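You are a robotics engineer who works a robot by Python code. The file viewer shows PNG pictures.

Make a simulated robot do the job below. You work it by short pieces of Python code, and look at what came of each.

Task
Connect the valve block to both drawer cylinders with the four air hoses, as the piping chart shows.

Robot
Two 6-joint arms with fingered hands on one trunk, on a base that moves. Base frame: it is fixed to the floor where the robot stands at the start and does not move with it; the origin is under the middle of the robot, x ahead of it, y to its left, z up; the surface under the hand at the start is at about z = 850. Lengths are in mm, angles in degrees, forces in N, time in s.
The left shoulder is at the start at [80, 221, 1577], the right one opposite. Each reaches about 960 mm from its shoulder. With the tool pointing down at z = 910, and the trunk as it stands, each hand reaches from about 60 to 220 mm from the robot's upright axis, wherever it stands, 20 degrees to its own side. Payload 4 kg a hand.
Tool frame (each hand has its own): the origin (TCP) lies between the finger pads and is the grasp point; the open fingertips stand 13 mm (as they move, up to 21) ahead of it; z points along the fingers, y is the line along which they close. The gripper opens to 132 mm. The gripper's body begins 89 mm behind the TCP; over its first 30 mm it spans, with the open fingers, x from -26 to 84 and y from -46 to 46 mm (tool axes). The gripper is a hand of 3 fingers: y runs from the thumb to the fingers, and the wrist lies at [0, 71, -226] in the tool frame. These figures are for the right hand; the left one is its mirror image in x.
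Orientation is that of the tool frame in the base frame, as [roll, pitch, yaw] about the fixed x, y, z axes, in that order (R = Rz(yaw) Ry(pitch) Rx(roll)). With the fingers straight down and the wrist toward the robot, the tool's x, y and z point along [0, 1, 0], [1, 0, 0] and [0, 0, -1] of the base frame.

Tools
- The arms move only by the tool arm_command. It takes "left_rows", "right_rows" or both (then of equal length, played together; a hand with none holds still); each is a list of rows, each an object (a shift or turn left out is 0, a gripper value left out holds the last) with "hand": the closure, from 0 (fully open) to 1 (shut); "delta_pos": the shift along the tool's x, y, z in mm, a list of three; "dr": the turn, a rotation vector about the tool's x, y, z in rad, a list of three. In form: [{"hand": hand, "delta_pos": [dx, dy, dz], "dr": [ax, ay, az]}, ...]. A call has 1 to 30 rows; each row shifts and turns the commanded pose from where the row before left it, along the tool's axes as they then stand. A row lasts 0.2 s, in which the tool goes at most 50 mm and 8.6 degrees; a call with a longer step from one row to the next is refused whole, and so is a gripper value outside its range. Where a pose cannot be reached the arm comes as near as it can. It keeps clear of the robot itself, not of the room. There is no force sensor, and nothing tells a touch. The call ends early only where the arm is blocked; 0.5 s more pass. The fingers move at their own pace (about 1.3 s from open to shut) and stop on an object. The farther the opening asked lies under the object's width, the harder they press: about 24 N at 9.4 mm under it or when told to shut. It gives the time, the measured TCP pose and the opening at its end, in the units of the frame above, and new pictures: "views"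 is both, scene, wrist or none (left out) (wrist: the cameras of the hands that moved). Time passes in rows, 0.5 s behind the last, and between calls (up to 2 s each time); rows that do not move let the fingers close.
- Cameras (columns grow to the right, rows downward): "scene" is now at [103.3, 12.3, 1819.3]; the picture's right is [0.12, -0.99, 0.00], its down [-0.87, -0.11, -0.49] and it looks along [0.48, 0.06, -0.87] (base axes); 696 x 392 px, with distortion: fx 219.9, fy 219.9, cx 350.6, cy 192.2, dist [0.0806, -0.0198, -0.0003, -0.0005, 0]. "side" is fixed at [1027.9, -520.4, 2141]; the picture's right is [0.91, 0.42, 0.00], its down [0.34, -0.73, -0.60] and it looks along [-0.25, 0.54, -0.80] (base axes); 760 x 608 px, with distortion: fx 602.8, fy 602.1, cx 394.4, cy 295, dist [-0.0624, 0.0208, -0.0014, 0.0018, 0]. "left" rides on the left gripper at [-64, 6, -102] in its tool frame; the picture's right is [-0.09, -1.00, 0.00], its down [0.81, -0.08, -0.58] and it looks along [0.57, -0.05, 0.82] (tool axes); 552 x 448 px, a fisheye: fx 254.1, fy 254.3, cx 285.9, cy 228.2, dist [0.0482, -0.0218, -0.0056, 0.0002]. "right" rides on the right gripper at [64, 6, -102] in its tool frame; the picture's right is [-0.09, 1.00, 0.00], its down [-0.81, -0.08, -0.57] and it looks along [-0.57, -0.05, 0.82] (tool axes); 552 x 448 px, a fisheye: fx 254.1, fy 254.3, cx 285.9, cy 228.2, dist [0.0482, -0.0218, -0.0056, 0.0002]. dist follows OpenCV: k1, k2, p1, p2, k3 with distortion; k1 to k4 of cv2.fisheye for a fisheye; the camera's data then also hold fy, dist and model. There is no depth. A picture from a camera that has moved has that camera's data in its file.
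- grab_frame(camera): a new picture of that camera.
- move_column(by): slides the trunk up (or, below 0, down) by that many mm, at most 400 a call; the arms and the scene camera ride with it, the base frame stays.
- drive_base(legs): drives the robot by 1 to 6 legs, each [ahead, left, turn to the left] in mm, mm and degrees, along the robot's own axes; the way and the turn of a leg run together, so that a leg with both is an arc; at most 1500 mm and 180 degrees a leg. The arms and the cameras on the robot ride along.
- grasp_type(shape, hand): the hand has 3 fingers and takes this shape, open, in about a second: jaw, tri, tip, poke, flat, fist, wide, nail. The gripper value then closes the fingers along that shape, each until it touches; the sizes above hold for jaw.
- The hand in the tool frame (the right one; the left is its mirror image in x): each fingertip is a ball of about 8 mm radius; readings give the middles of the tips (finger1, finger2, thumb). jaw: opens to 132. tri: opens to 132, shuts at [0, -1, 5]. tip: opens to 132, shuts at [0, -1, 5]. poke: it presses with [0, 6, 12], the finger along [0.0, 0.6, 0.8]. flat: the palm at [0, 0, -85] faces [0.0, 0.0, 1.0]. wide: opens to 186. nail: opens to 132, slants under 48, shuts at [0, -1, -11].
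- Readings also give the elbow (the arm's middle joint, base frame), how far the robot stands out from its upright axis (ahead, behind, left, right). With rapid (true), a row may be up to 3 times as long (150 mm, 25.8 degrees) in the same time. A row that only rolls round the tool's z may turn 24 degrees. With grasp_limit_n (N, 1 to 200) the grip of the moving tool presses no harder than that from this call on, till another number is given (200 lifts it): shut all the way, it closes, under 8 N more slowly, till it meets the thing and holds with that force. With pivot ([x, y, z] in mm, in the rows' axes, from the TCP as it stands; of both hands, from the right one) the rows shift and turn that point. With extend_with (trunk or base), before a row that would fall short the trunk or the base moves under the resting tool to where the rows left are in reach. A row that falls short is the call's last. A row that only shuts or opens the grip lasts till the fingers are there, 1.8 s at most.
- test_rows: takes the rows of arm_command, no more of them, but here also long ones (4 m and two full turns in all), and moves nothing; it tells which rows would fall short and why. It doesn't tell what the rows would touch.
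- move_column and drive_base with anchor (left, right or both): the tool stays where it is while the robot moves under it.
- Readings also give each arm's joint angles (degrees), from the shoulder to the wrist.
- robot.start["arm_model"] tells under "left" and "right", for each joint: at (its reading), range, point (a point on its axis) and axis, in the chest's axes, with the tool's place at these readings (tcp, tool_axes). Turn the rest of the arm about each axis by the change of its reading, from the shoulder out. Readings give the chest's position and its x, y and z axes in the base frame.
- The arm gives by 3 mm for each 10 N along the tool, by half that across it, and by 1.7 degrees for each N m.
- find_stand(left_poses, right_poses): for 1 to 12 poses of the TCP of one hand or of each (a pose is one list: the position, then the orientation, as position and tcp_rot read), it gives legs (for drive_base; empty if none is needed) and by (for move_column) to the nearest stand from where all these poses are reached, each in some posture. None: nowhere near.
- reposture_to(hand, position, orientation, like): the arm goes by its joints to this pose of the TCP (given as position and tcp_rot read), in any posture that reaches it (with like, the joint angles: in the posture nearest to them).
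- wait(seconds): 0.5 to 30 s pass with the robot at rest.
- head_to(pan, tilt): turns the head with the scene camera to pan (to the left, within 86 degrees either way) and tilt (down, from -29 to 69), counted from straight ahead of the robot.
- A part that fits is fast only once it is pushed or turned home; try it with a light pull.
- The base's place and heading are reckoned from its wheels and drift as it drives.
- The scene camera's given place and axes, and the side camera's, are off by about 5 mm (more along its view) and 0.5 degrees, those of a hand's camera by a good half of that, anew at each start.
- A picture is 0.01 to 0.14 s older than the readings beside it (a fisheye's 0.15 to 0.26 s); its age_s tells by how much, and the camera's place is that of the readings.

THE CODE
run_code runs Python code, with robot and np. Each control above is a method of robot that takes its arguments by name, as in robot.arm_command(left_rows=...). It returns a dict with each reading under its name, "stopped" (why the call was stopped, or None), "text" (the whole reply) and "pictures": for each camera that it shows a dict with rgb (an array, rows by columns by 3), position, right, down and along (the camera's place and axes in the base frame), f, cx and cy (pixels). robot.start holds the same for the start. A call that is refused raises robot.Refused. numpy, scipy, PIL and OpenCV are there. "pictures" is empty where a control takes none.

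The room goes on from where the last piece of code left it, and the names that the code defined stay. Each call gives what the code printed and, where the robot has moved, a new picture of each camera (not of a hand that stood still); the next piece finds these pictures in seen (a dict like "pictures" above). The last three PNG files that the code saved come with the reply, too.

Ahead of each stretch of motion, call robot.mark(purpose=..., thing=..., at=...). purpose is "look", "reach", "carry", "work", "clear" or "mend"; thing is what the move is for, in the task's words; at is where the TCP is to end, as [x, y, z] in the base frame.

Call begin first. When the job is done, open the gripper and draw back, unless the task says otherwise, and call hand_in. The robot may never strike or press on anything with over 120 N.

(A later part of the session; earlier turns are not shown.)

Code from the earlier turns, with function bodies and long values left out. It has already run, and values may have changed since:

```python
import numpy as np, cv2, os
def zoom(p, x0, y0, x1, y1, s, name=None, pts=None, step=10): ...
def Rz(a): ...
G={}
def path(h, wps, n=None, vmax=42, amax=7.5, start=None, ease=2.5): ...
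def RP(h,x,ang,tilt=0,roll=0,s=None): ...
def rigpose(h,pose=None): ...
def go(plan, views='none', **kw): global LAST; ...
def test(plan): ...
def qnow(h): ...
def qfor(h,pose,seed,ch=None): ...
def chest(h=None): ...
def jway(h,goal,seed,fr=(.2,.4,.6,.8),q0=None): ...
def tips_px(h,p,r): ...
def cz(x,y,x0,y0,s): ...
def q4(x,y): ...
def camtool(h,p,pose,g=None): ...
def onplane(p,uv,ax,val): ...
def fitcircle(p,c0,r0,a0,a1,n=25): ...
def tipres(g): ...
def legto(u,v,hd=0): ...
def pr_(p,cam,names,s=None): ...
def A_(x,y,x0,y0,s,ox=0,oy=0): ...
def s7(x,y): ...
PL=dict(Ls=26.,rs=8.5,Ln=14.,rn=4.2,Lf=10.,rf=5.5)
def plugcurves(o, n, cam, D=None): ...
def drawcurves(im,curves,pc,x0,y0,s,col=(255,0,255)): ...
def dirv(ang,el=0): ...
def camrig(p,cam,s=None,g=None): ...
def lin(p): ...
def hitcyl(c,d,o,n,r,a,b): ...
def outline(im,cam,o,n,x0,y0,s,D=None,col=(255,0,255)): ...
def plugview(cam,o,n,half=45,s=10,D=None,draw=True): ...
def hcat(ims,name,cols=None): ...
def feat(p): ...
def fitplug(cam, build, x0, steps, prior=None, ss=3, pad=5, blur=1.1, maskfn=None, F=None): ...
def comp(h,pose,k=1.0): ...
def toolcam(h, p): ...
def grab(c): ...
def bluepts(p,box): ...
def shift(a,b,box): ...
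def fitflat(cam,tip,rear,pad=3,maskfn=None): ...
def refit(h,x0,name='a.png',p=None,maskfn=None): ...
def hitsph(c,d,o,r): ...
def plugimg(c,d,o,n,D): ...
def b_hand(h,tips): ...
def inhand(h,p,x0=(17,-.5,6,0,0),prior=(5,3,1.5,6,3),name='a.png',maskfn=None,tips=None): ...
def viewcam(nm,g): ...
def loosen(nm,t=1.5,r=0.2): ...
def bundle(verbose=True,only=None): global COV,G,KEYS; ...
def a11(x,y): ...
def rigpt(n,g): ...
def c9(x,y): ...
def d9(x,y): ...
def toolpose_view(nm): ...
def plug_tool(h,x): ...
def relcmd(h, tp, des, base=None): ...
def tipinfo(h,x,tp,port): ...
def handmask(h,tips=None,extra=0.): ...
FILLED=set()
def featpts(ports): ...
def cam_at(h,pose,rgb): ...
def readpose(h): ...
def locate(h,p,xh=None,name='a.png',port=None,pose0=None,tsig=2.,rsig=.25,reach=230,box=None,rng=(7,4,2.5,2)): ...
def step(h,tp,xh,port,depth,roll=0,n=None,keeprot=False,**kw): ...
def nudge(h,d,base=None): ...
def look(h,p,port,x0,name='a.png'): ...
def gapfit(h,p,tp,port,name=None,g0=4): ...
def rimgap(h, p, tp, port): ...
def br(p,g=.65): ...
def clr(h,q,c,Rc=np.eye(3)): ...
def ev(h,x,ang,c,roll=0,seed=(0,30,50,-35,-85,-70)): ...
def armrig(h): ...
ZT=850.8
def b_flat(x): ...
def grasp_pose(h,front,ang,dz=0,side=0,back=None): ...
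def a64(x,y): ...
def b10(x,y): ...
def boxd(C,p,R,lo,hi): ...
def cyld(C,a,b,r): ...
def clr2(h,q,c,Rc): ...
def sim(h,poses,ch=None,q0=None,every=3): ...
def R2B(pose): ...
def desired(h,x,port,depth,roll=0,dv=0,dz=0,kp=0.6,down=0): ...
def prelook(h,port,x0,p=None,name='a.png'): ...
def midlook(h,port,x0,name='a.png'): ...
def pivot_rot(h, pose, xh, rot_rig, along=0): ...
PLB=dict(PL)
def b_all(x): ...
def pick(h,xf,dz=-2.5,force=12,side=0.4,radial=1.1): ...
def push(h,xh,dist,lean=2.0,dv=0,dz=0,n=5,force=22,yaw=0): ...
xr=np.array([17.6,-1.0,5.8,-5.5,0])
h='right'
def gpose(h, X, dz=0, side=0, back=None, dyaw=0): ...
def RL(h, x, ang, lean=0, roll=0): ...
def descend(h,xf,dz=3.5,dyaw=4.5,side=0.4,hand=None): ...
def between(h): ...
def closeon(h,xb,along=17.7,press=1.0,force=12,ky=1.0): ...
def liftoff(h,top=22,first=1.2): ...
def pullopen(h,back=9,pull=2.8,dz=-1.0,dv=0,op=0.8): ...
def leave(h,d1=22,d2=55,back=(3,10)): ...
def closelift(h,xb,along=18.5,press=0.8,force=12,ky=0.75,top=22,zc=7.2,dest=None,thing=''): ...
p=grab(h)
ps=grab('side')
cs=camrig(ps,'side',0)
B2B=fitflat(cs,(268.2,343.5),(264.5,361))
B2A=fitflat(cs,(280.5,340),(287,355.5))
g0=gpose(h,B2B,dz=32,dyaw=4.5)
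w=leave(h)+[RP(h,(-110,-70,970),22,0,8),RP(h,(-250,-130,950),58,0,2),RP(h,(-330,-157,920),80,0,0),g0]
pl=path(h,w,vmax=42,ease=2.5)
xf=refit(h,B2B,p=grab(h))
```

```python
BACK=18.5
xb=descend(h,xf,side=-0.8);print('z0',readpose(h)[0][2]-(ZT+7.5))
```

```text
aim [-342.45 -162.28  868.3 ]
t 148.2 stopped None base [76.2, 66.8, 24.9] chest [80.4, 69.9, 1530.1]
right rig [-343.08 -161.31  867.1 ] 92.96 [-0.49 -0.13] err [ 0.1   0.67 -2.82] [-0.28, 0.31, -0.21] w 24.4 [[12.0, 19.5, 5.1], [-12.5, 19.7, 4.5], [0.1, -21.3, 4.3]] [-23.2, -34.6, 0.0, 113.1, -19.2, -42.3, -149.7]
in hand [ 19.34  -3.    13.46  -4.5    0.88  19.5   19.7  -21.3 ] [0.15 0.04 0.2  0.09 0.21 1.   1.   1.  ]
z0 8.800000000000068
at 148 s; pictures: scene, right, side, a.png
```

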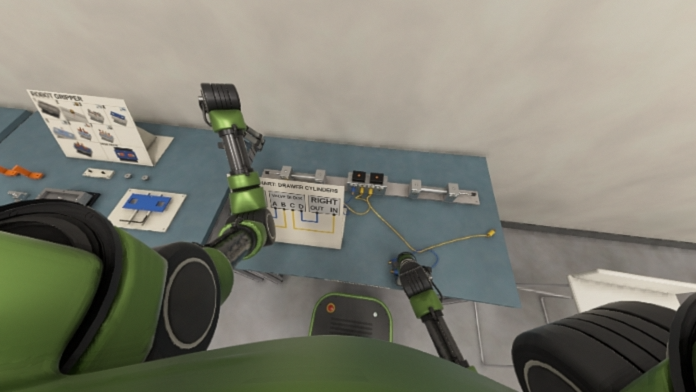

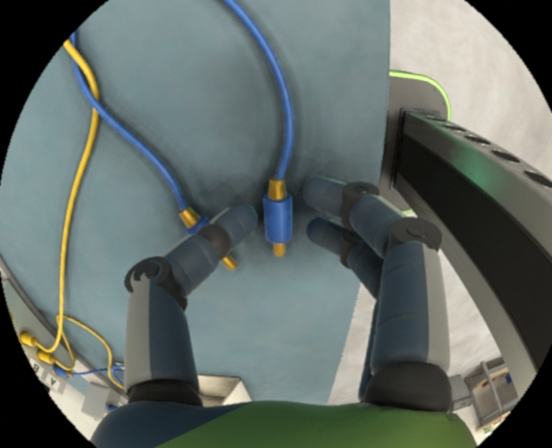

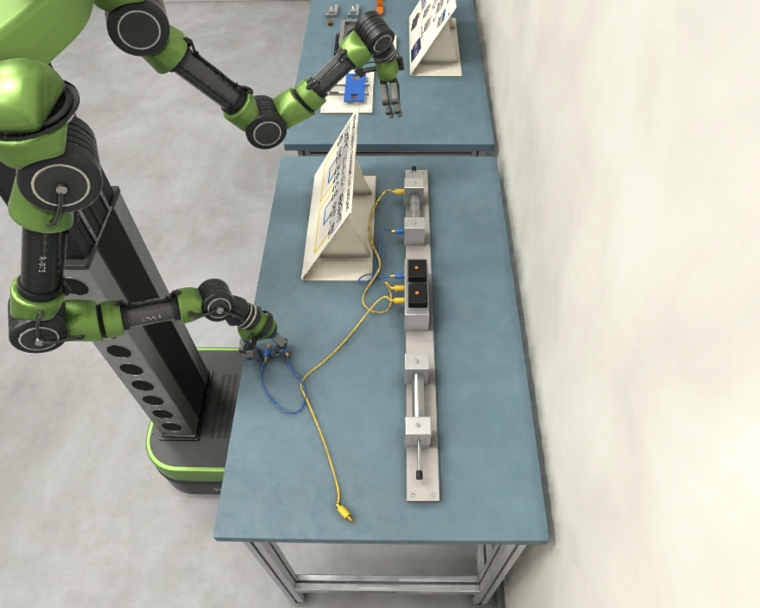

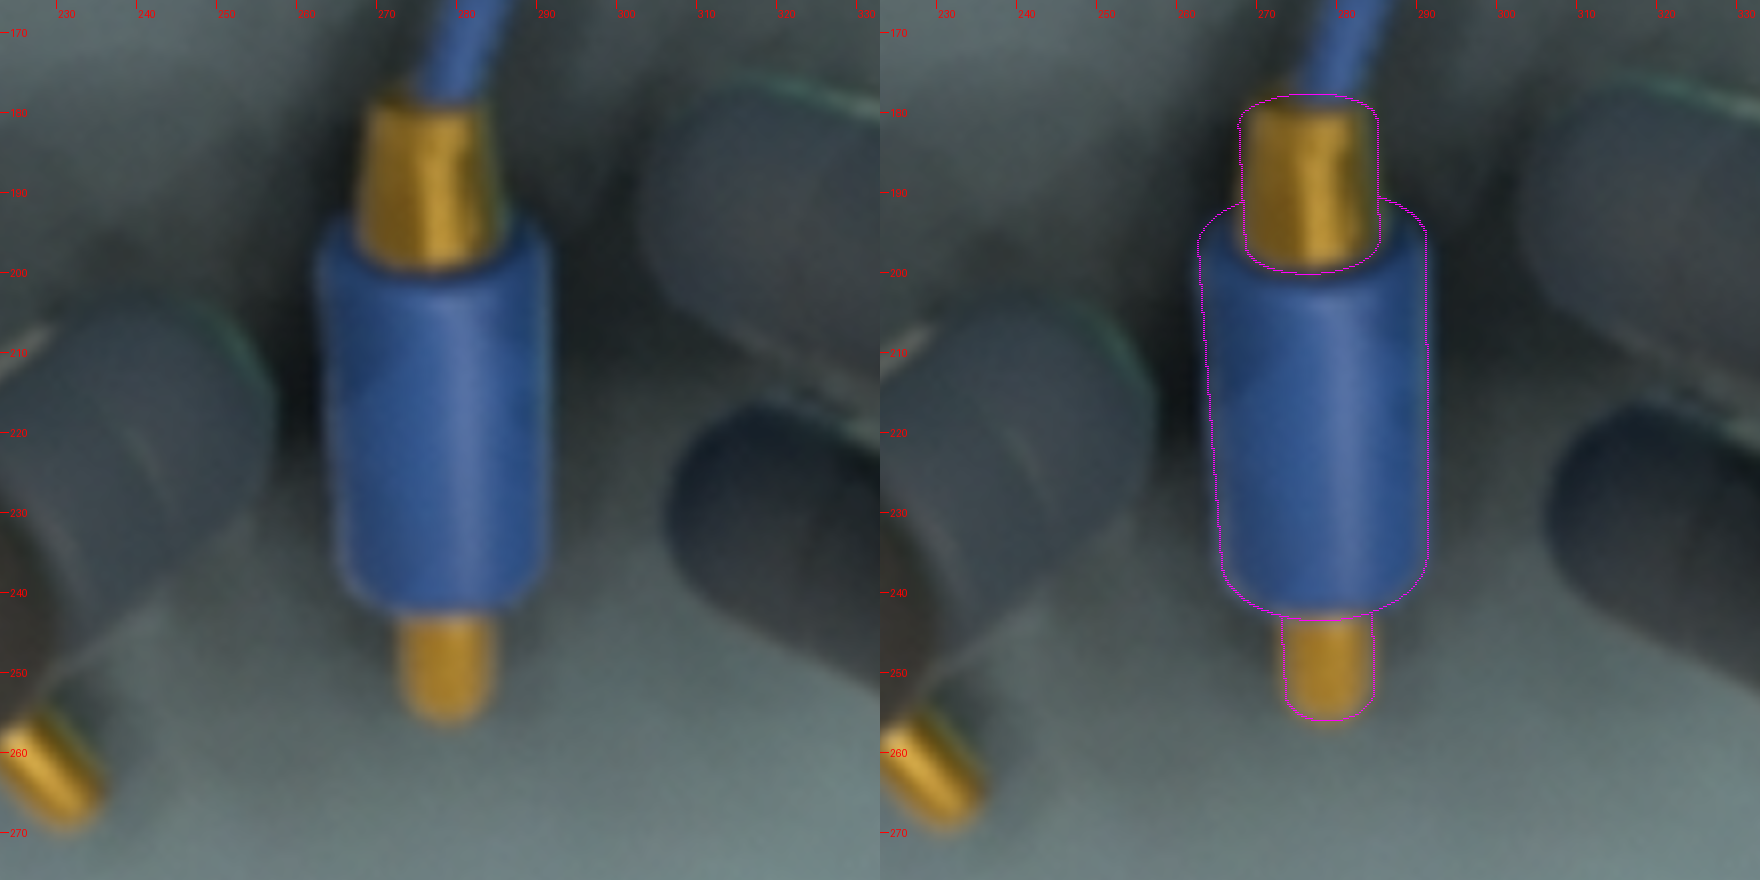

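```python
goal=R2B(desired(h,xr,'D',-7,roll=15,dz=1))
xh=closelift(h,xb,along=19.9,zc=8.3,dest=goal[0],thing='second blue air hose plug to port D')
```

```text
t 149.7 stopped None base [76.2, 66.8, 24.9] chest [79.9, 69.9, 1530.2]
right rig [-340.01 -160.88  864.1 ] 92.96 [-0.2  -0.01] err [1.24 2.22 0.14] [-0.05, 0.1, -0.21] w 13.4 [[11.2, 13.1, 4.9], [-12.2, 14.1, 5.1], [-0.3, -15.6, 4.2]] [-22.9, -34.2, 0.0, 112.2, -19.3, -41.4, -149.7]
in hand [ 19.66   0.11   6.57   0.17   0.61  14.5   14.94 -15.99] [0.25 0.05 0.3  0.11 0.33 0.46 1.   0.79]
check the grip
at 150 s; pictures: scene, right, side, b.png
```

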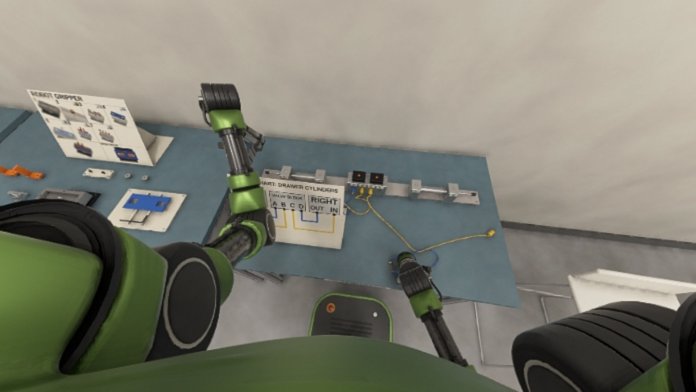

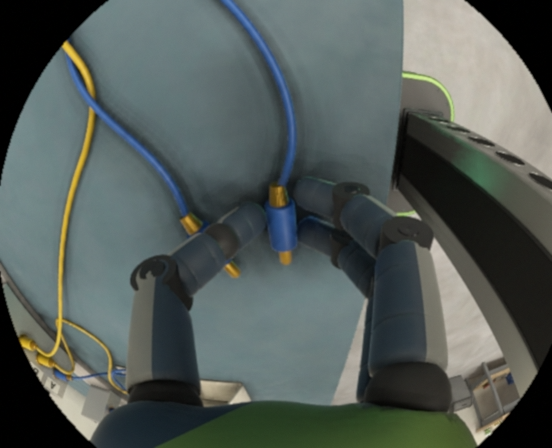

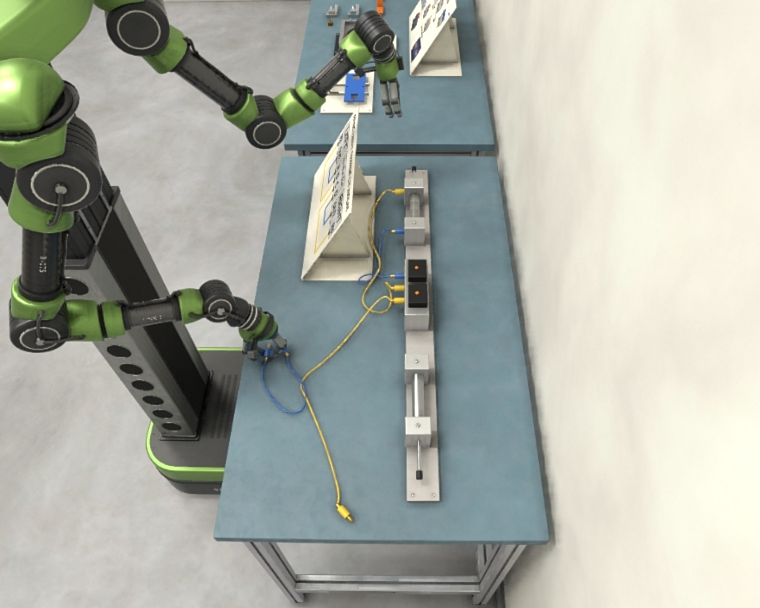

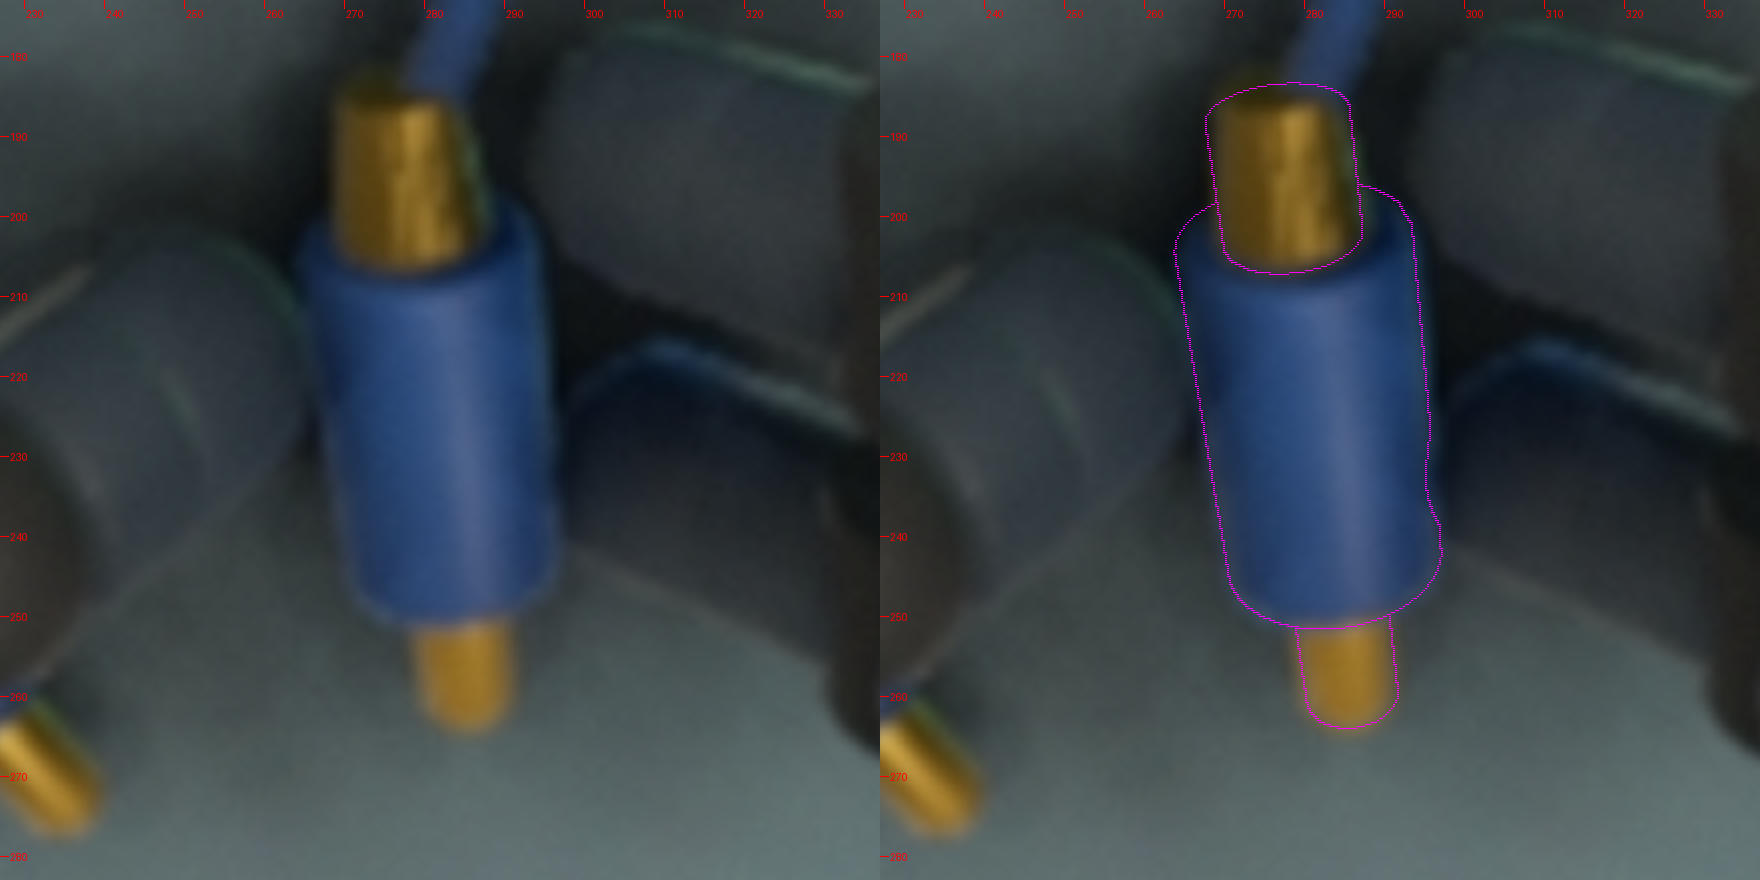

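```python
robot.mark(purpose='carry',thing='second blue air hose plug to port D',at=[float(x) for x in goal[0]])
xh=liftoff(h,top=18,first=1.0)
```

```text
t 151.4 stopped None base [76.2, 66.8, 24.9] chest [80.2, 69.8, 1530.1]
right rig [-343.1  -162.52  878.7 ] 92.96 [-0.5  -0.03] err [-0.86 -0.58 -3.26] [-0.19, 0.36, -0.21] w 11.9 [[11.5, 10.2, 4.8], [-12.4, 13.1, 4.8], [0.2, -13.3, 3.3]] [-22.9, -35.1, 0.0, 115.2, -18.4, -43.7, -150.8]
in hand [ 20.39  -0.84   7.    -2.89   0.64  11.19  14.92 -13.44] [0.26 0.06 0.31 0.15 0.32 0.16 0.48 0.2 ]
at 151 s; pictures: scene, right, side, a.png
```

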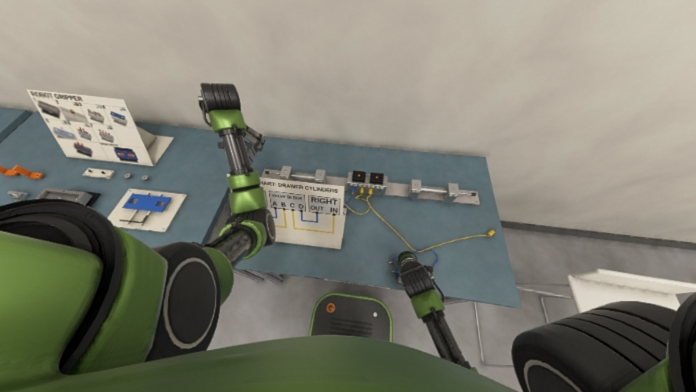

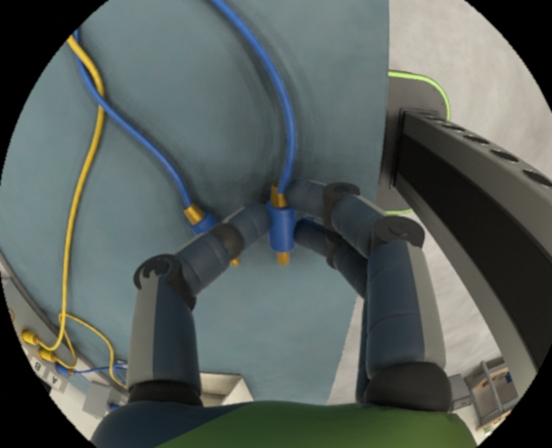

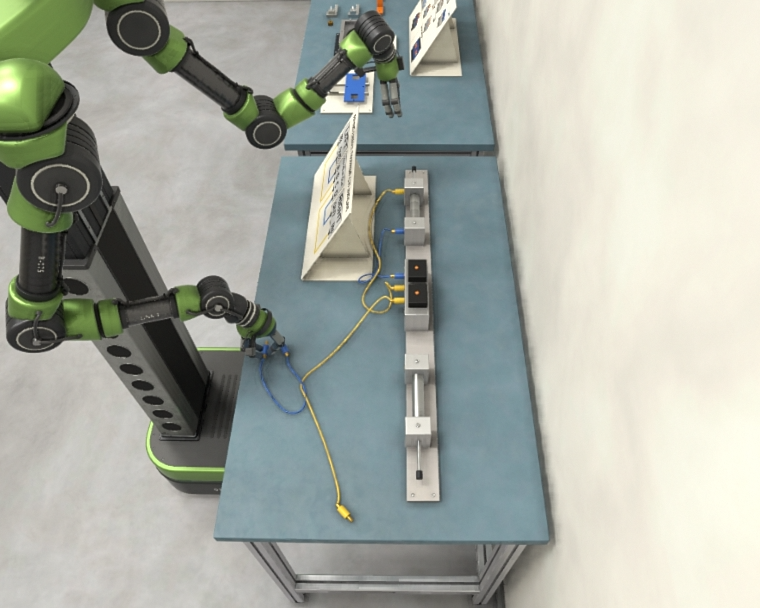

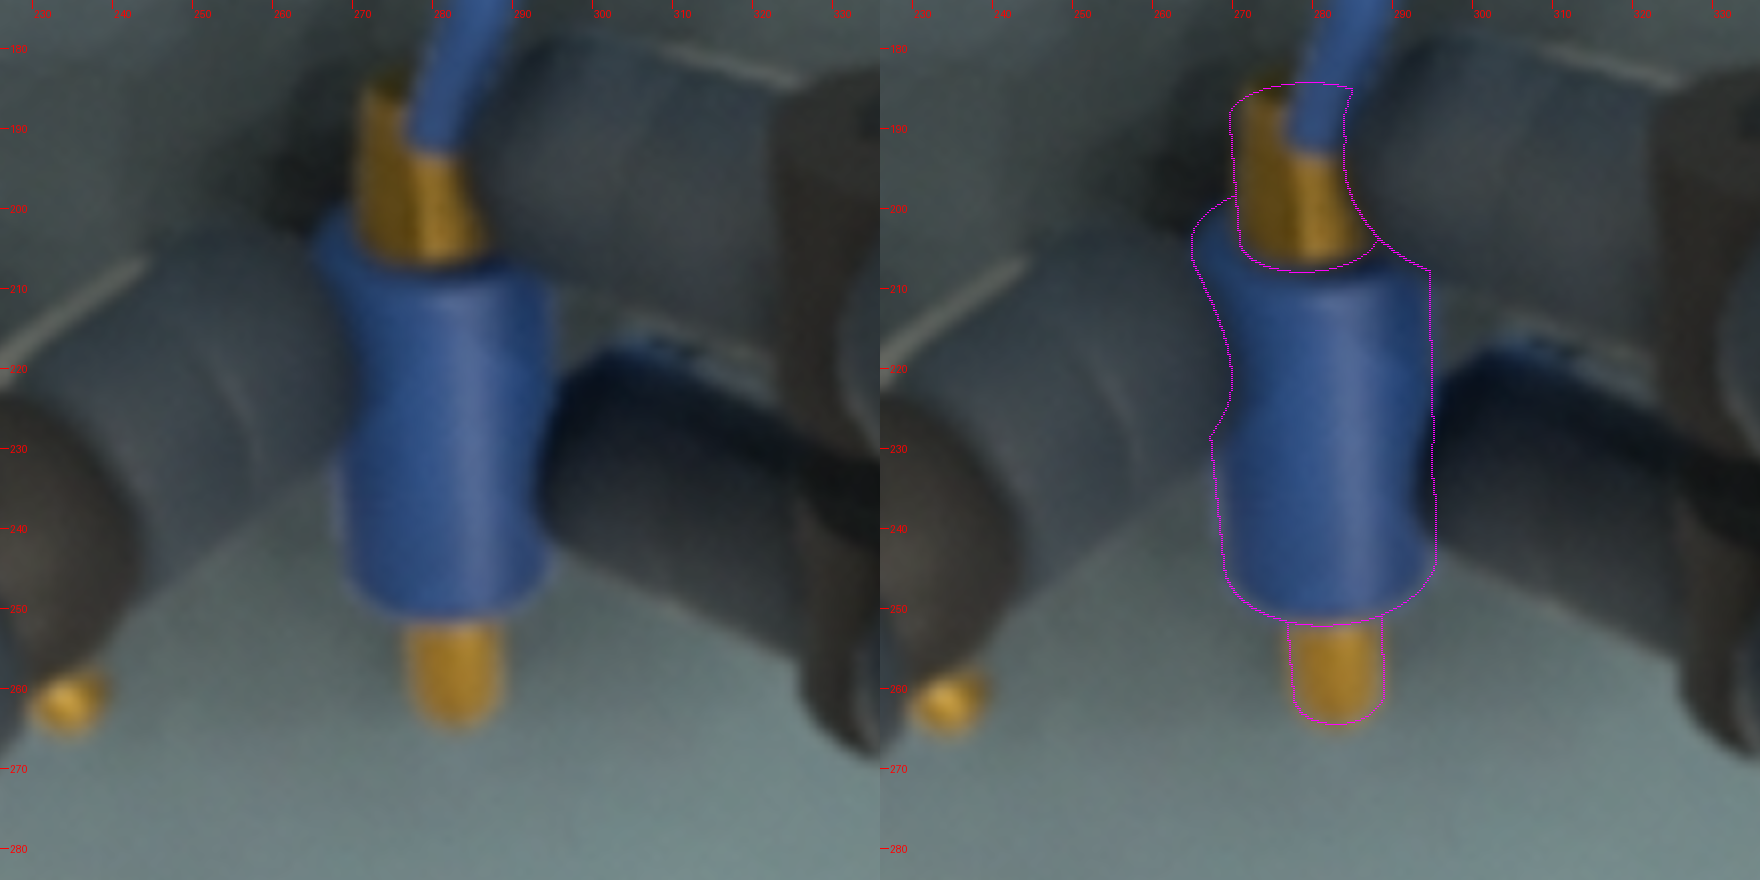

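```python
xh_=np.array(xh);xh_[0]=19.6;xh_[2]=5.9;xh_[4]=0.5
goal=R2B(desired(h,xh_,'D',-8,roll=15,dz=1));print(rigpose(h,goal))
goal=(goal[0]+Rz(G['a2'])@[-0.5,0,1.0],goal[1])
w=[RP(h,(-333,-158,910),84,0,0),RP(h,(-235,-125,940),52,0,4),RP(h,(-115,-82,942),16,0,12),RP(h,(-60,-65,928),4,0,15),goal]
pl=path(h,w,vmax=32,amax=7,ease=2.5);print(len(pl));sim(h,pl,every=4)
robot.mark(purpose='carry',thing='second blue air hose plug to port D',at=[float(x) for x in goal[0]])
go({h:(pl,)},grasp_limit_n=12)
xh,tp=prelook(h,'D',xh_)
```

```text
(array([-40.85, -61.66, 908.36]), np.float64(2.72), array([ 0.3 , 14.84]))
16
0 [-341. -162.  889.] [ -24.  -35.  117.  -20.  -46. -148.] err 0.0 chart hand 214
4 [-282. -141.  933.] [ -27.  -23.  118.  -30.  -72. -125.] err 0.0 chart hand 186
8 [-191. -109.  941.] [ -24.   -3.  103.  -32.  -90. -107.] err 0.0 chart hand 129
12 [-93. -75. 939.] [-20.  15.  80. -27. -99. -85.] err 0.0 chart wr 115
15 [-41. -62. 909.] [-19.  25.  62. -24. -93. -73.] err 0.0 chart wr 114
t 155.9 stopped None base [76.2, 66.8, 24.9] chest [82.9, 71.9, 1530.2]
right rig [-39.54 -62.95 907.1 ] 2.56 [ 0.01 14.94] err [ 2.18 -0.4  -2.26] [-0.05, 0.36, -0.15] w 11.8 [[12.1, 10.1, 4.5], [-11.3, 11.8, 5.2], [0.2, -13.3, 3.3]] [-18.6, 24.2, 0.0, 62.3, -24.1, -92.6, -73.7]
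in hand [ 19.28  -0.75   5.71  -3.02   0.68  10.6   12.88 -13.07] [0.11 0.04 0.13 0.11 0.18 0.08 0.17 0.14]
locate: n 89 med err 0.12 shift [-0.23  1.    0.08  0.15  0.12 -0.04  0.01] sig [0.12 0.12 0.22] {'A': 18, 'B': 1, 'C': 0, 'D': 31, 'Ro.port': 39}
tool [-39.77 -61.95 907.18] read [-39.54 -62.95 907.1 ]
tip - port [-7.29 -0.37 -0.28] plug yaw -0.2 up -0.9 front finger u -20.4
at 156 s; pictures: scene, right, side, a.png
```

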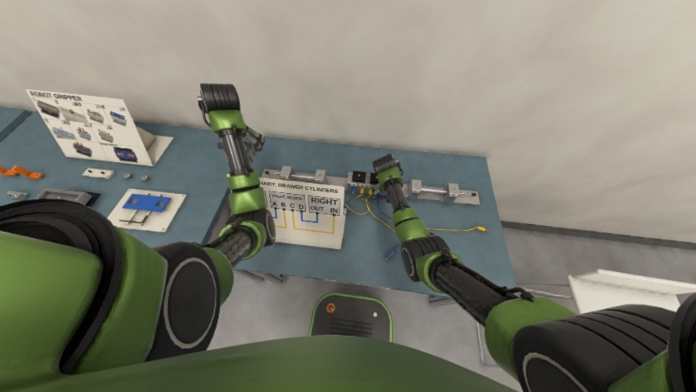

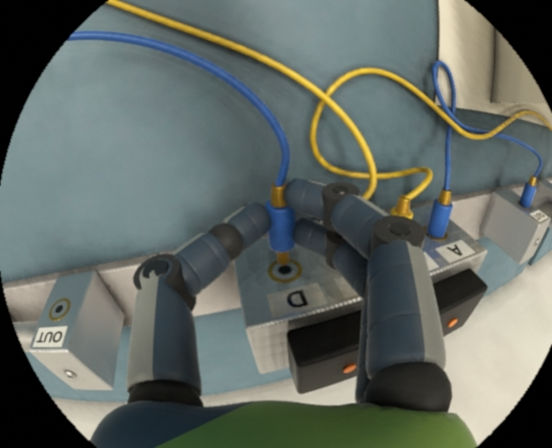

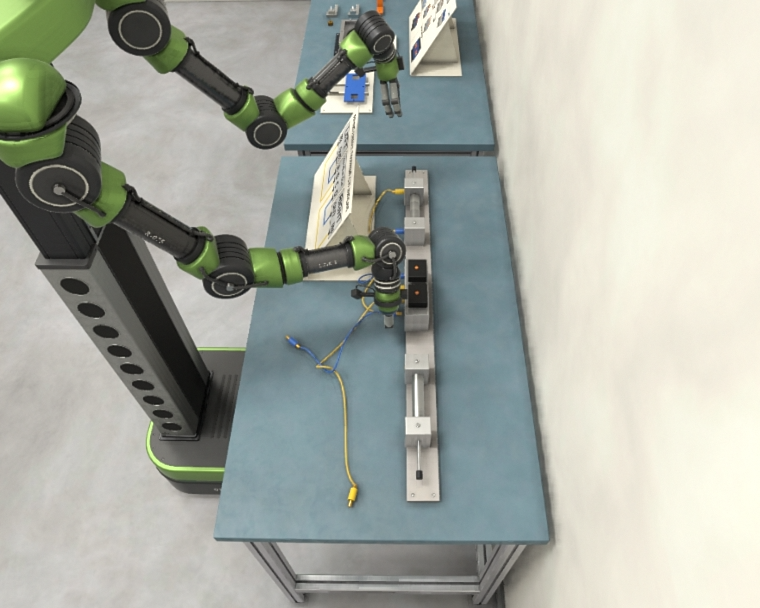

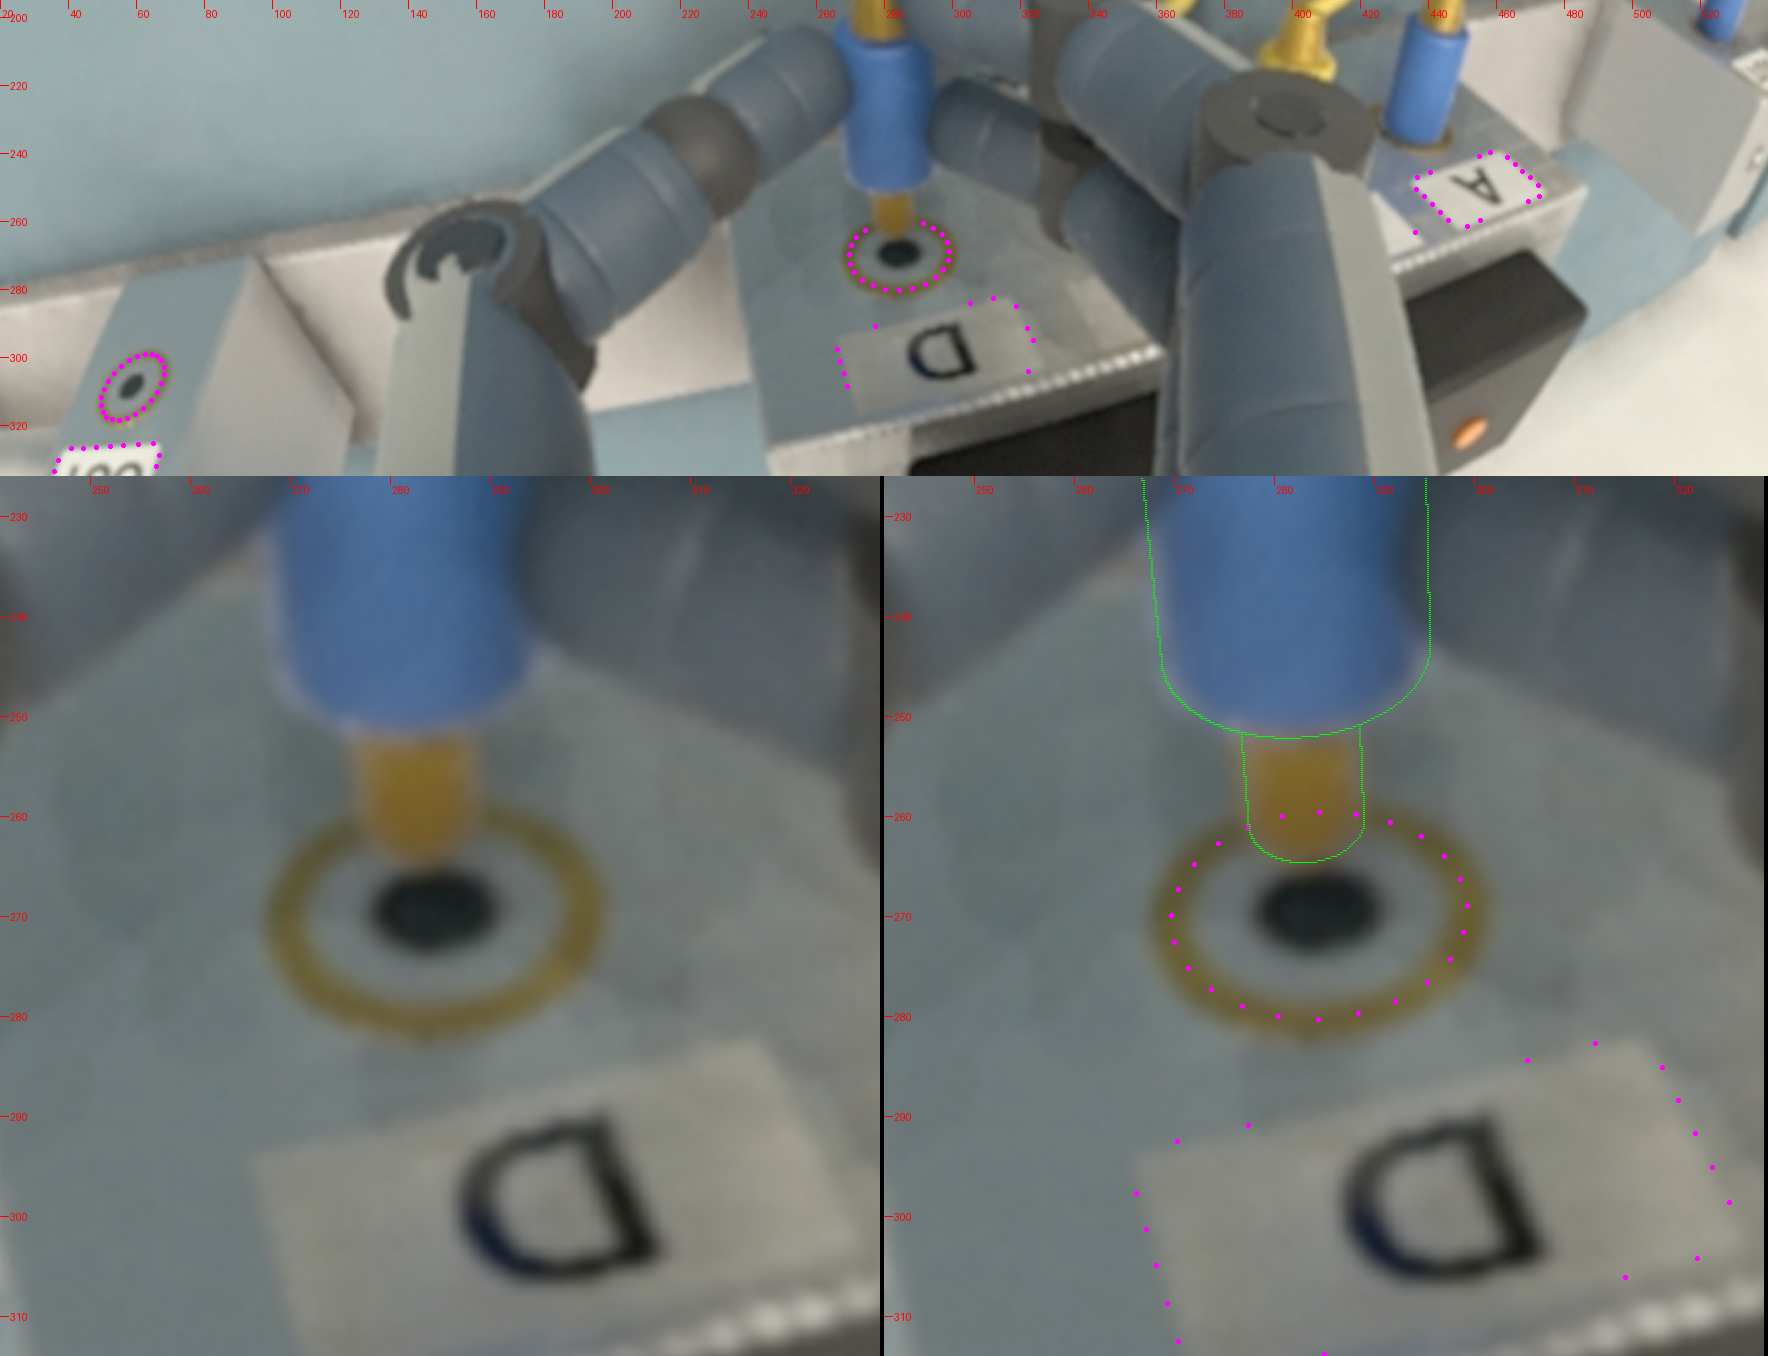

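```python
robot.mark(purpose='work',thing='push the blue plug into port D',at=[float(x) for x in R2B(desired(h,xh,'D',13,roll=15))[0]])
c1=relcmd(h,tp,desired(h,xh,'D',-1.8,roll=15,dz=0.8))
go({h:(path(h,[c1],n=2,ease=1),)})
xh,tp=prelook(h,'D',xh)
```

```text
t 156.8 stopped None base [76.2, 66.8, 24.9] chest [83.1, 71.9, 1530.2]
right rig [-34.37 -62.28 907.6 ] 2.56 [ 0.39 15.05] err [ 1.76 -0.12 -2.52] [0.21, 0.7, -0.43] w 11.8 [[12.1, 10.1, 4.5], [-11.3, 11.8, 5.2], [0.2, -13.3, 3.3]] [-18.5, 24.9, 0.0, 61.2, -24.2, -91.9, -73.4]
in hand [ 19.29  -0.76   5.55  -2.99   0.3   10.56  12.97 -13.06] [0.11 0.04 0.13 0.11 0.21 0.08 0.18 0.14]
locate: n 92 med err 0.13 shift [ 0.02  0.33 -0.17  0.02  0.2  -0.04  0.01] sig [0.11 0.12 0.22] {'A': 18, 'B': 6, 'C': 0, 'D': 30, 'Ro.port': 38}
tool [-34.35 -61.95 907.43] read [-34.37 -62.28 907.6 ]
tip - port [-1.83 -0.44  0.38] plug yaw -0.3 up -0.2 front finger u -15.0
at 157 s; pictures: scene, right, side, a.png
```

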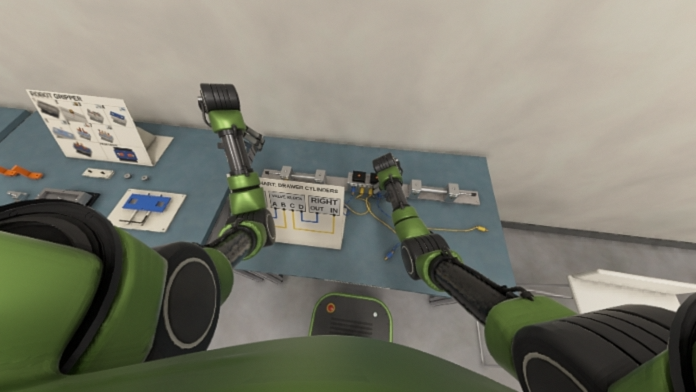

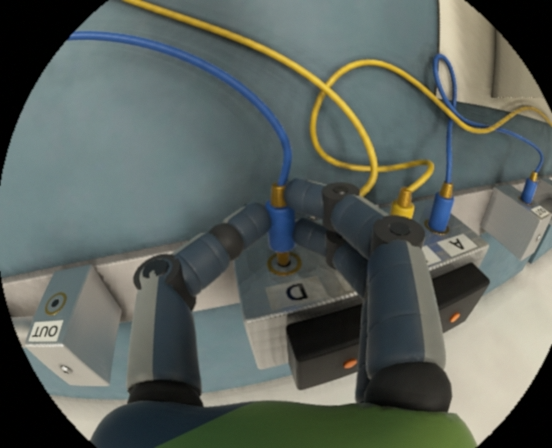

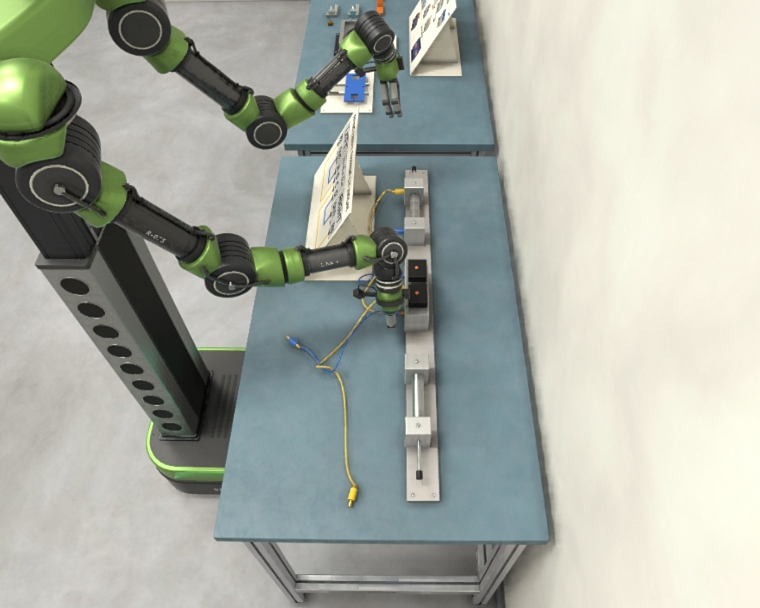

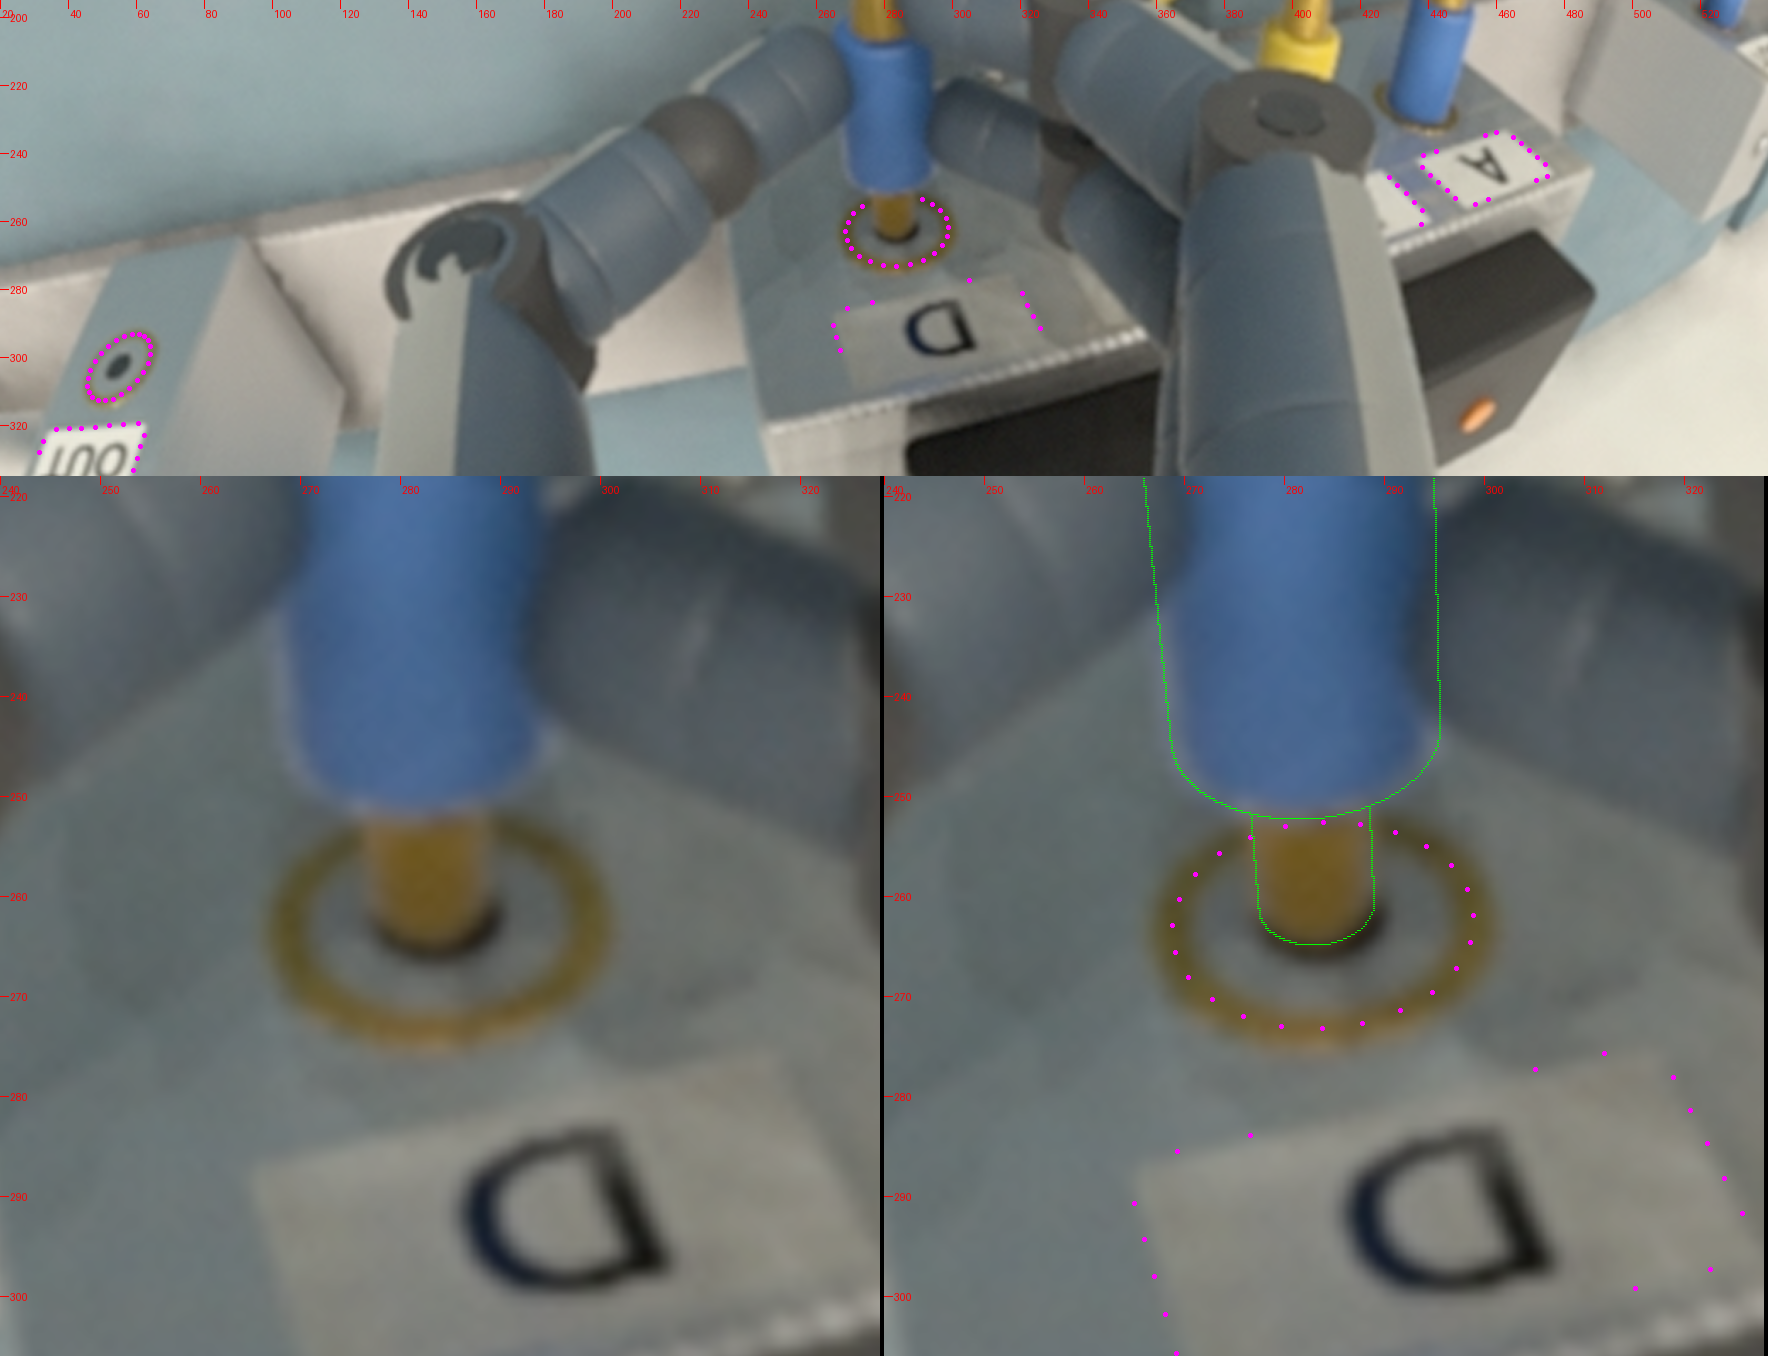

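```python
go({h:([nudge(h,(2.5,0.35,0)),nudge(h,(5.2,0.35,0)),nudge(h,(7.8,0.35,0))],)})
xh,tp=midlook(h,'D',xh)
```

```text
t 157.8 stopped None base [76.1, 66.8, 24.9] chest [82.3, 71.0, 1529.5]
right rig [-28.51 -62.05 905.7 ] 2.76 [ 0.63 14.97] err [ 0.05 -1.05 -4.42] [0.26, 0.39, -0.23] w 10.1 [[12.1, 10.1, 4.5], [-11.3, 11.8, 5.2], [-0.3, -12.5, 4.3]] [-18.4, 26.1, 0.0, 59.3, -24.2, -91.0, -73.3]
in hand [ 19.11  -0.07   5.73  -1.47   0.93  10.47  12.47 -12.71] [0.09 0.08 0.11 0.19 0.2  0.07 0.16 0.16]
locate: n 86 med err 0.13 shift [-0.83  0.23  1.26  0.1   0.27 -0.19 -0.  ] sig [0.12 0.13 0.22] {'A': 18, 'B': 7, 'C': 0, 'D': 24, 'Ro.port': 37}
tool [-29.35 -61.82 906.96] read [-28.51 -62.05 905.7 ] rim -3.8
tip - port [2.98 0.8  0.  ] plug yaw 1.4 up -0.1 front finger u -10.0
at 158 s; pictures: scene, right, side, a.png
```

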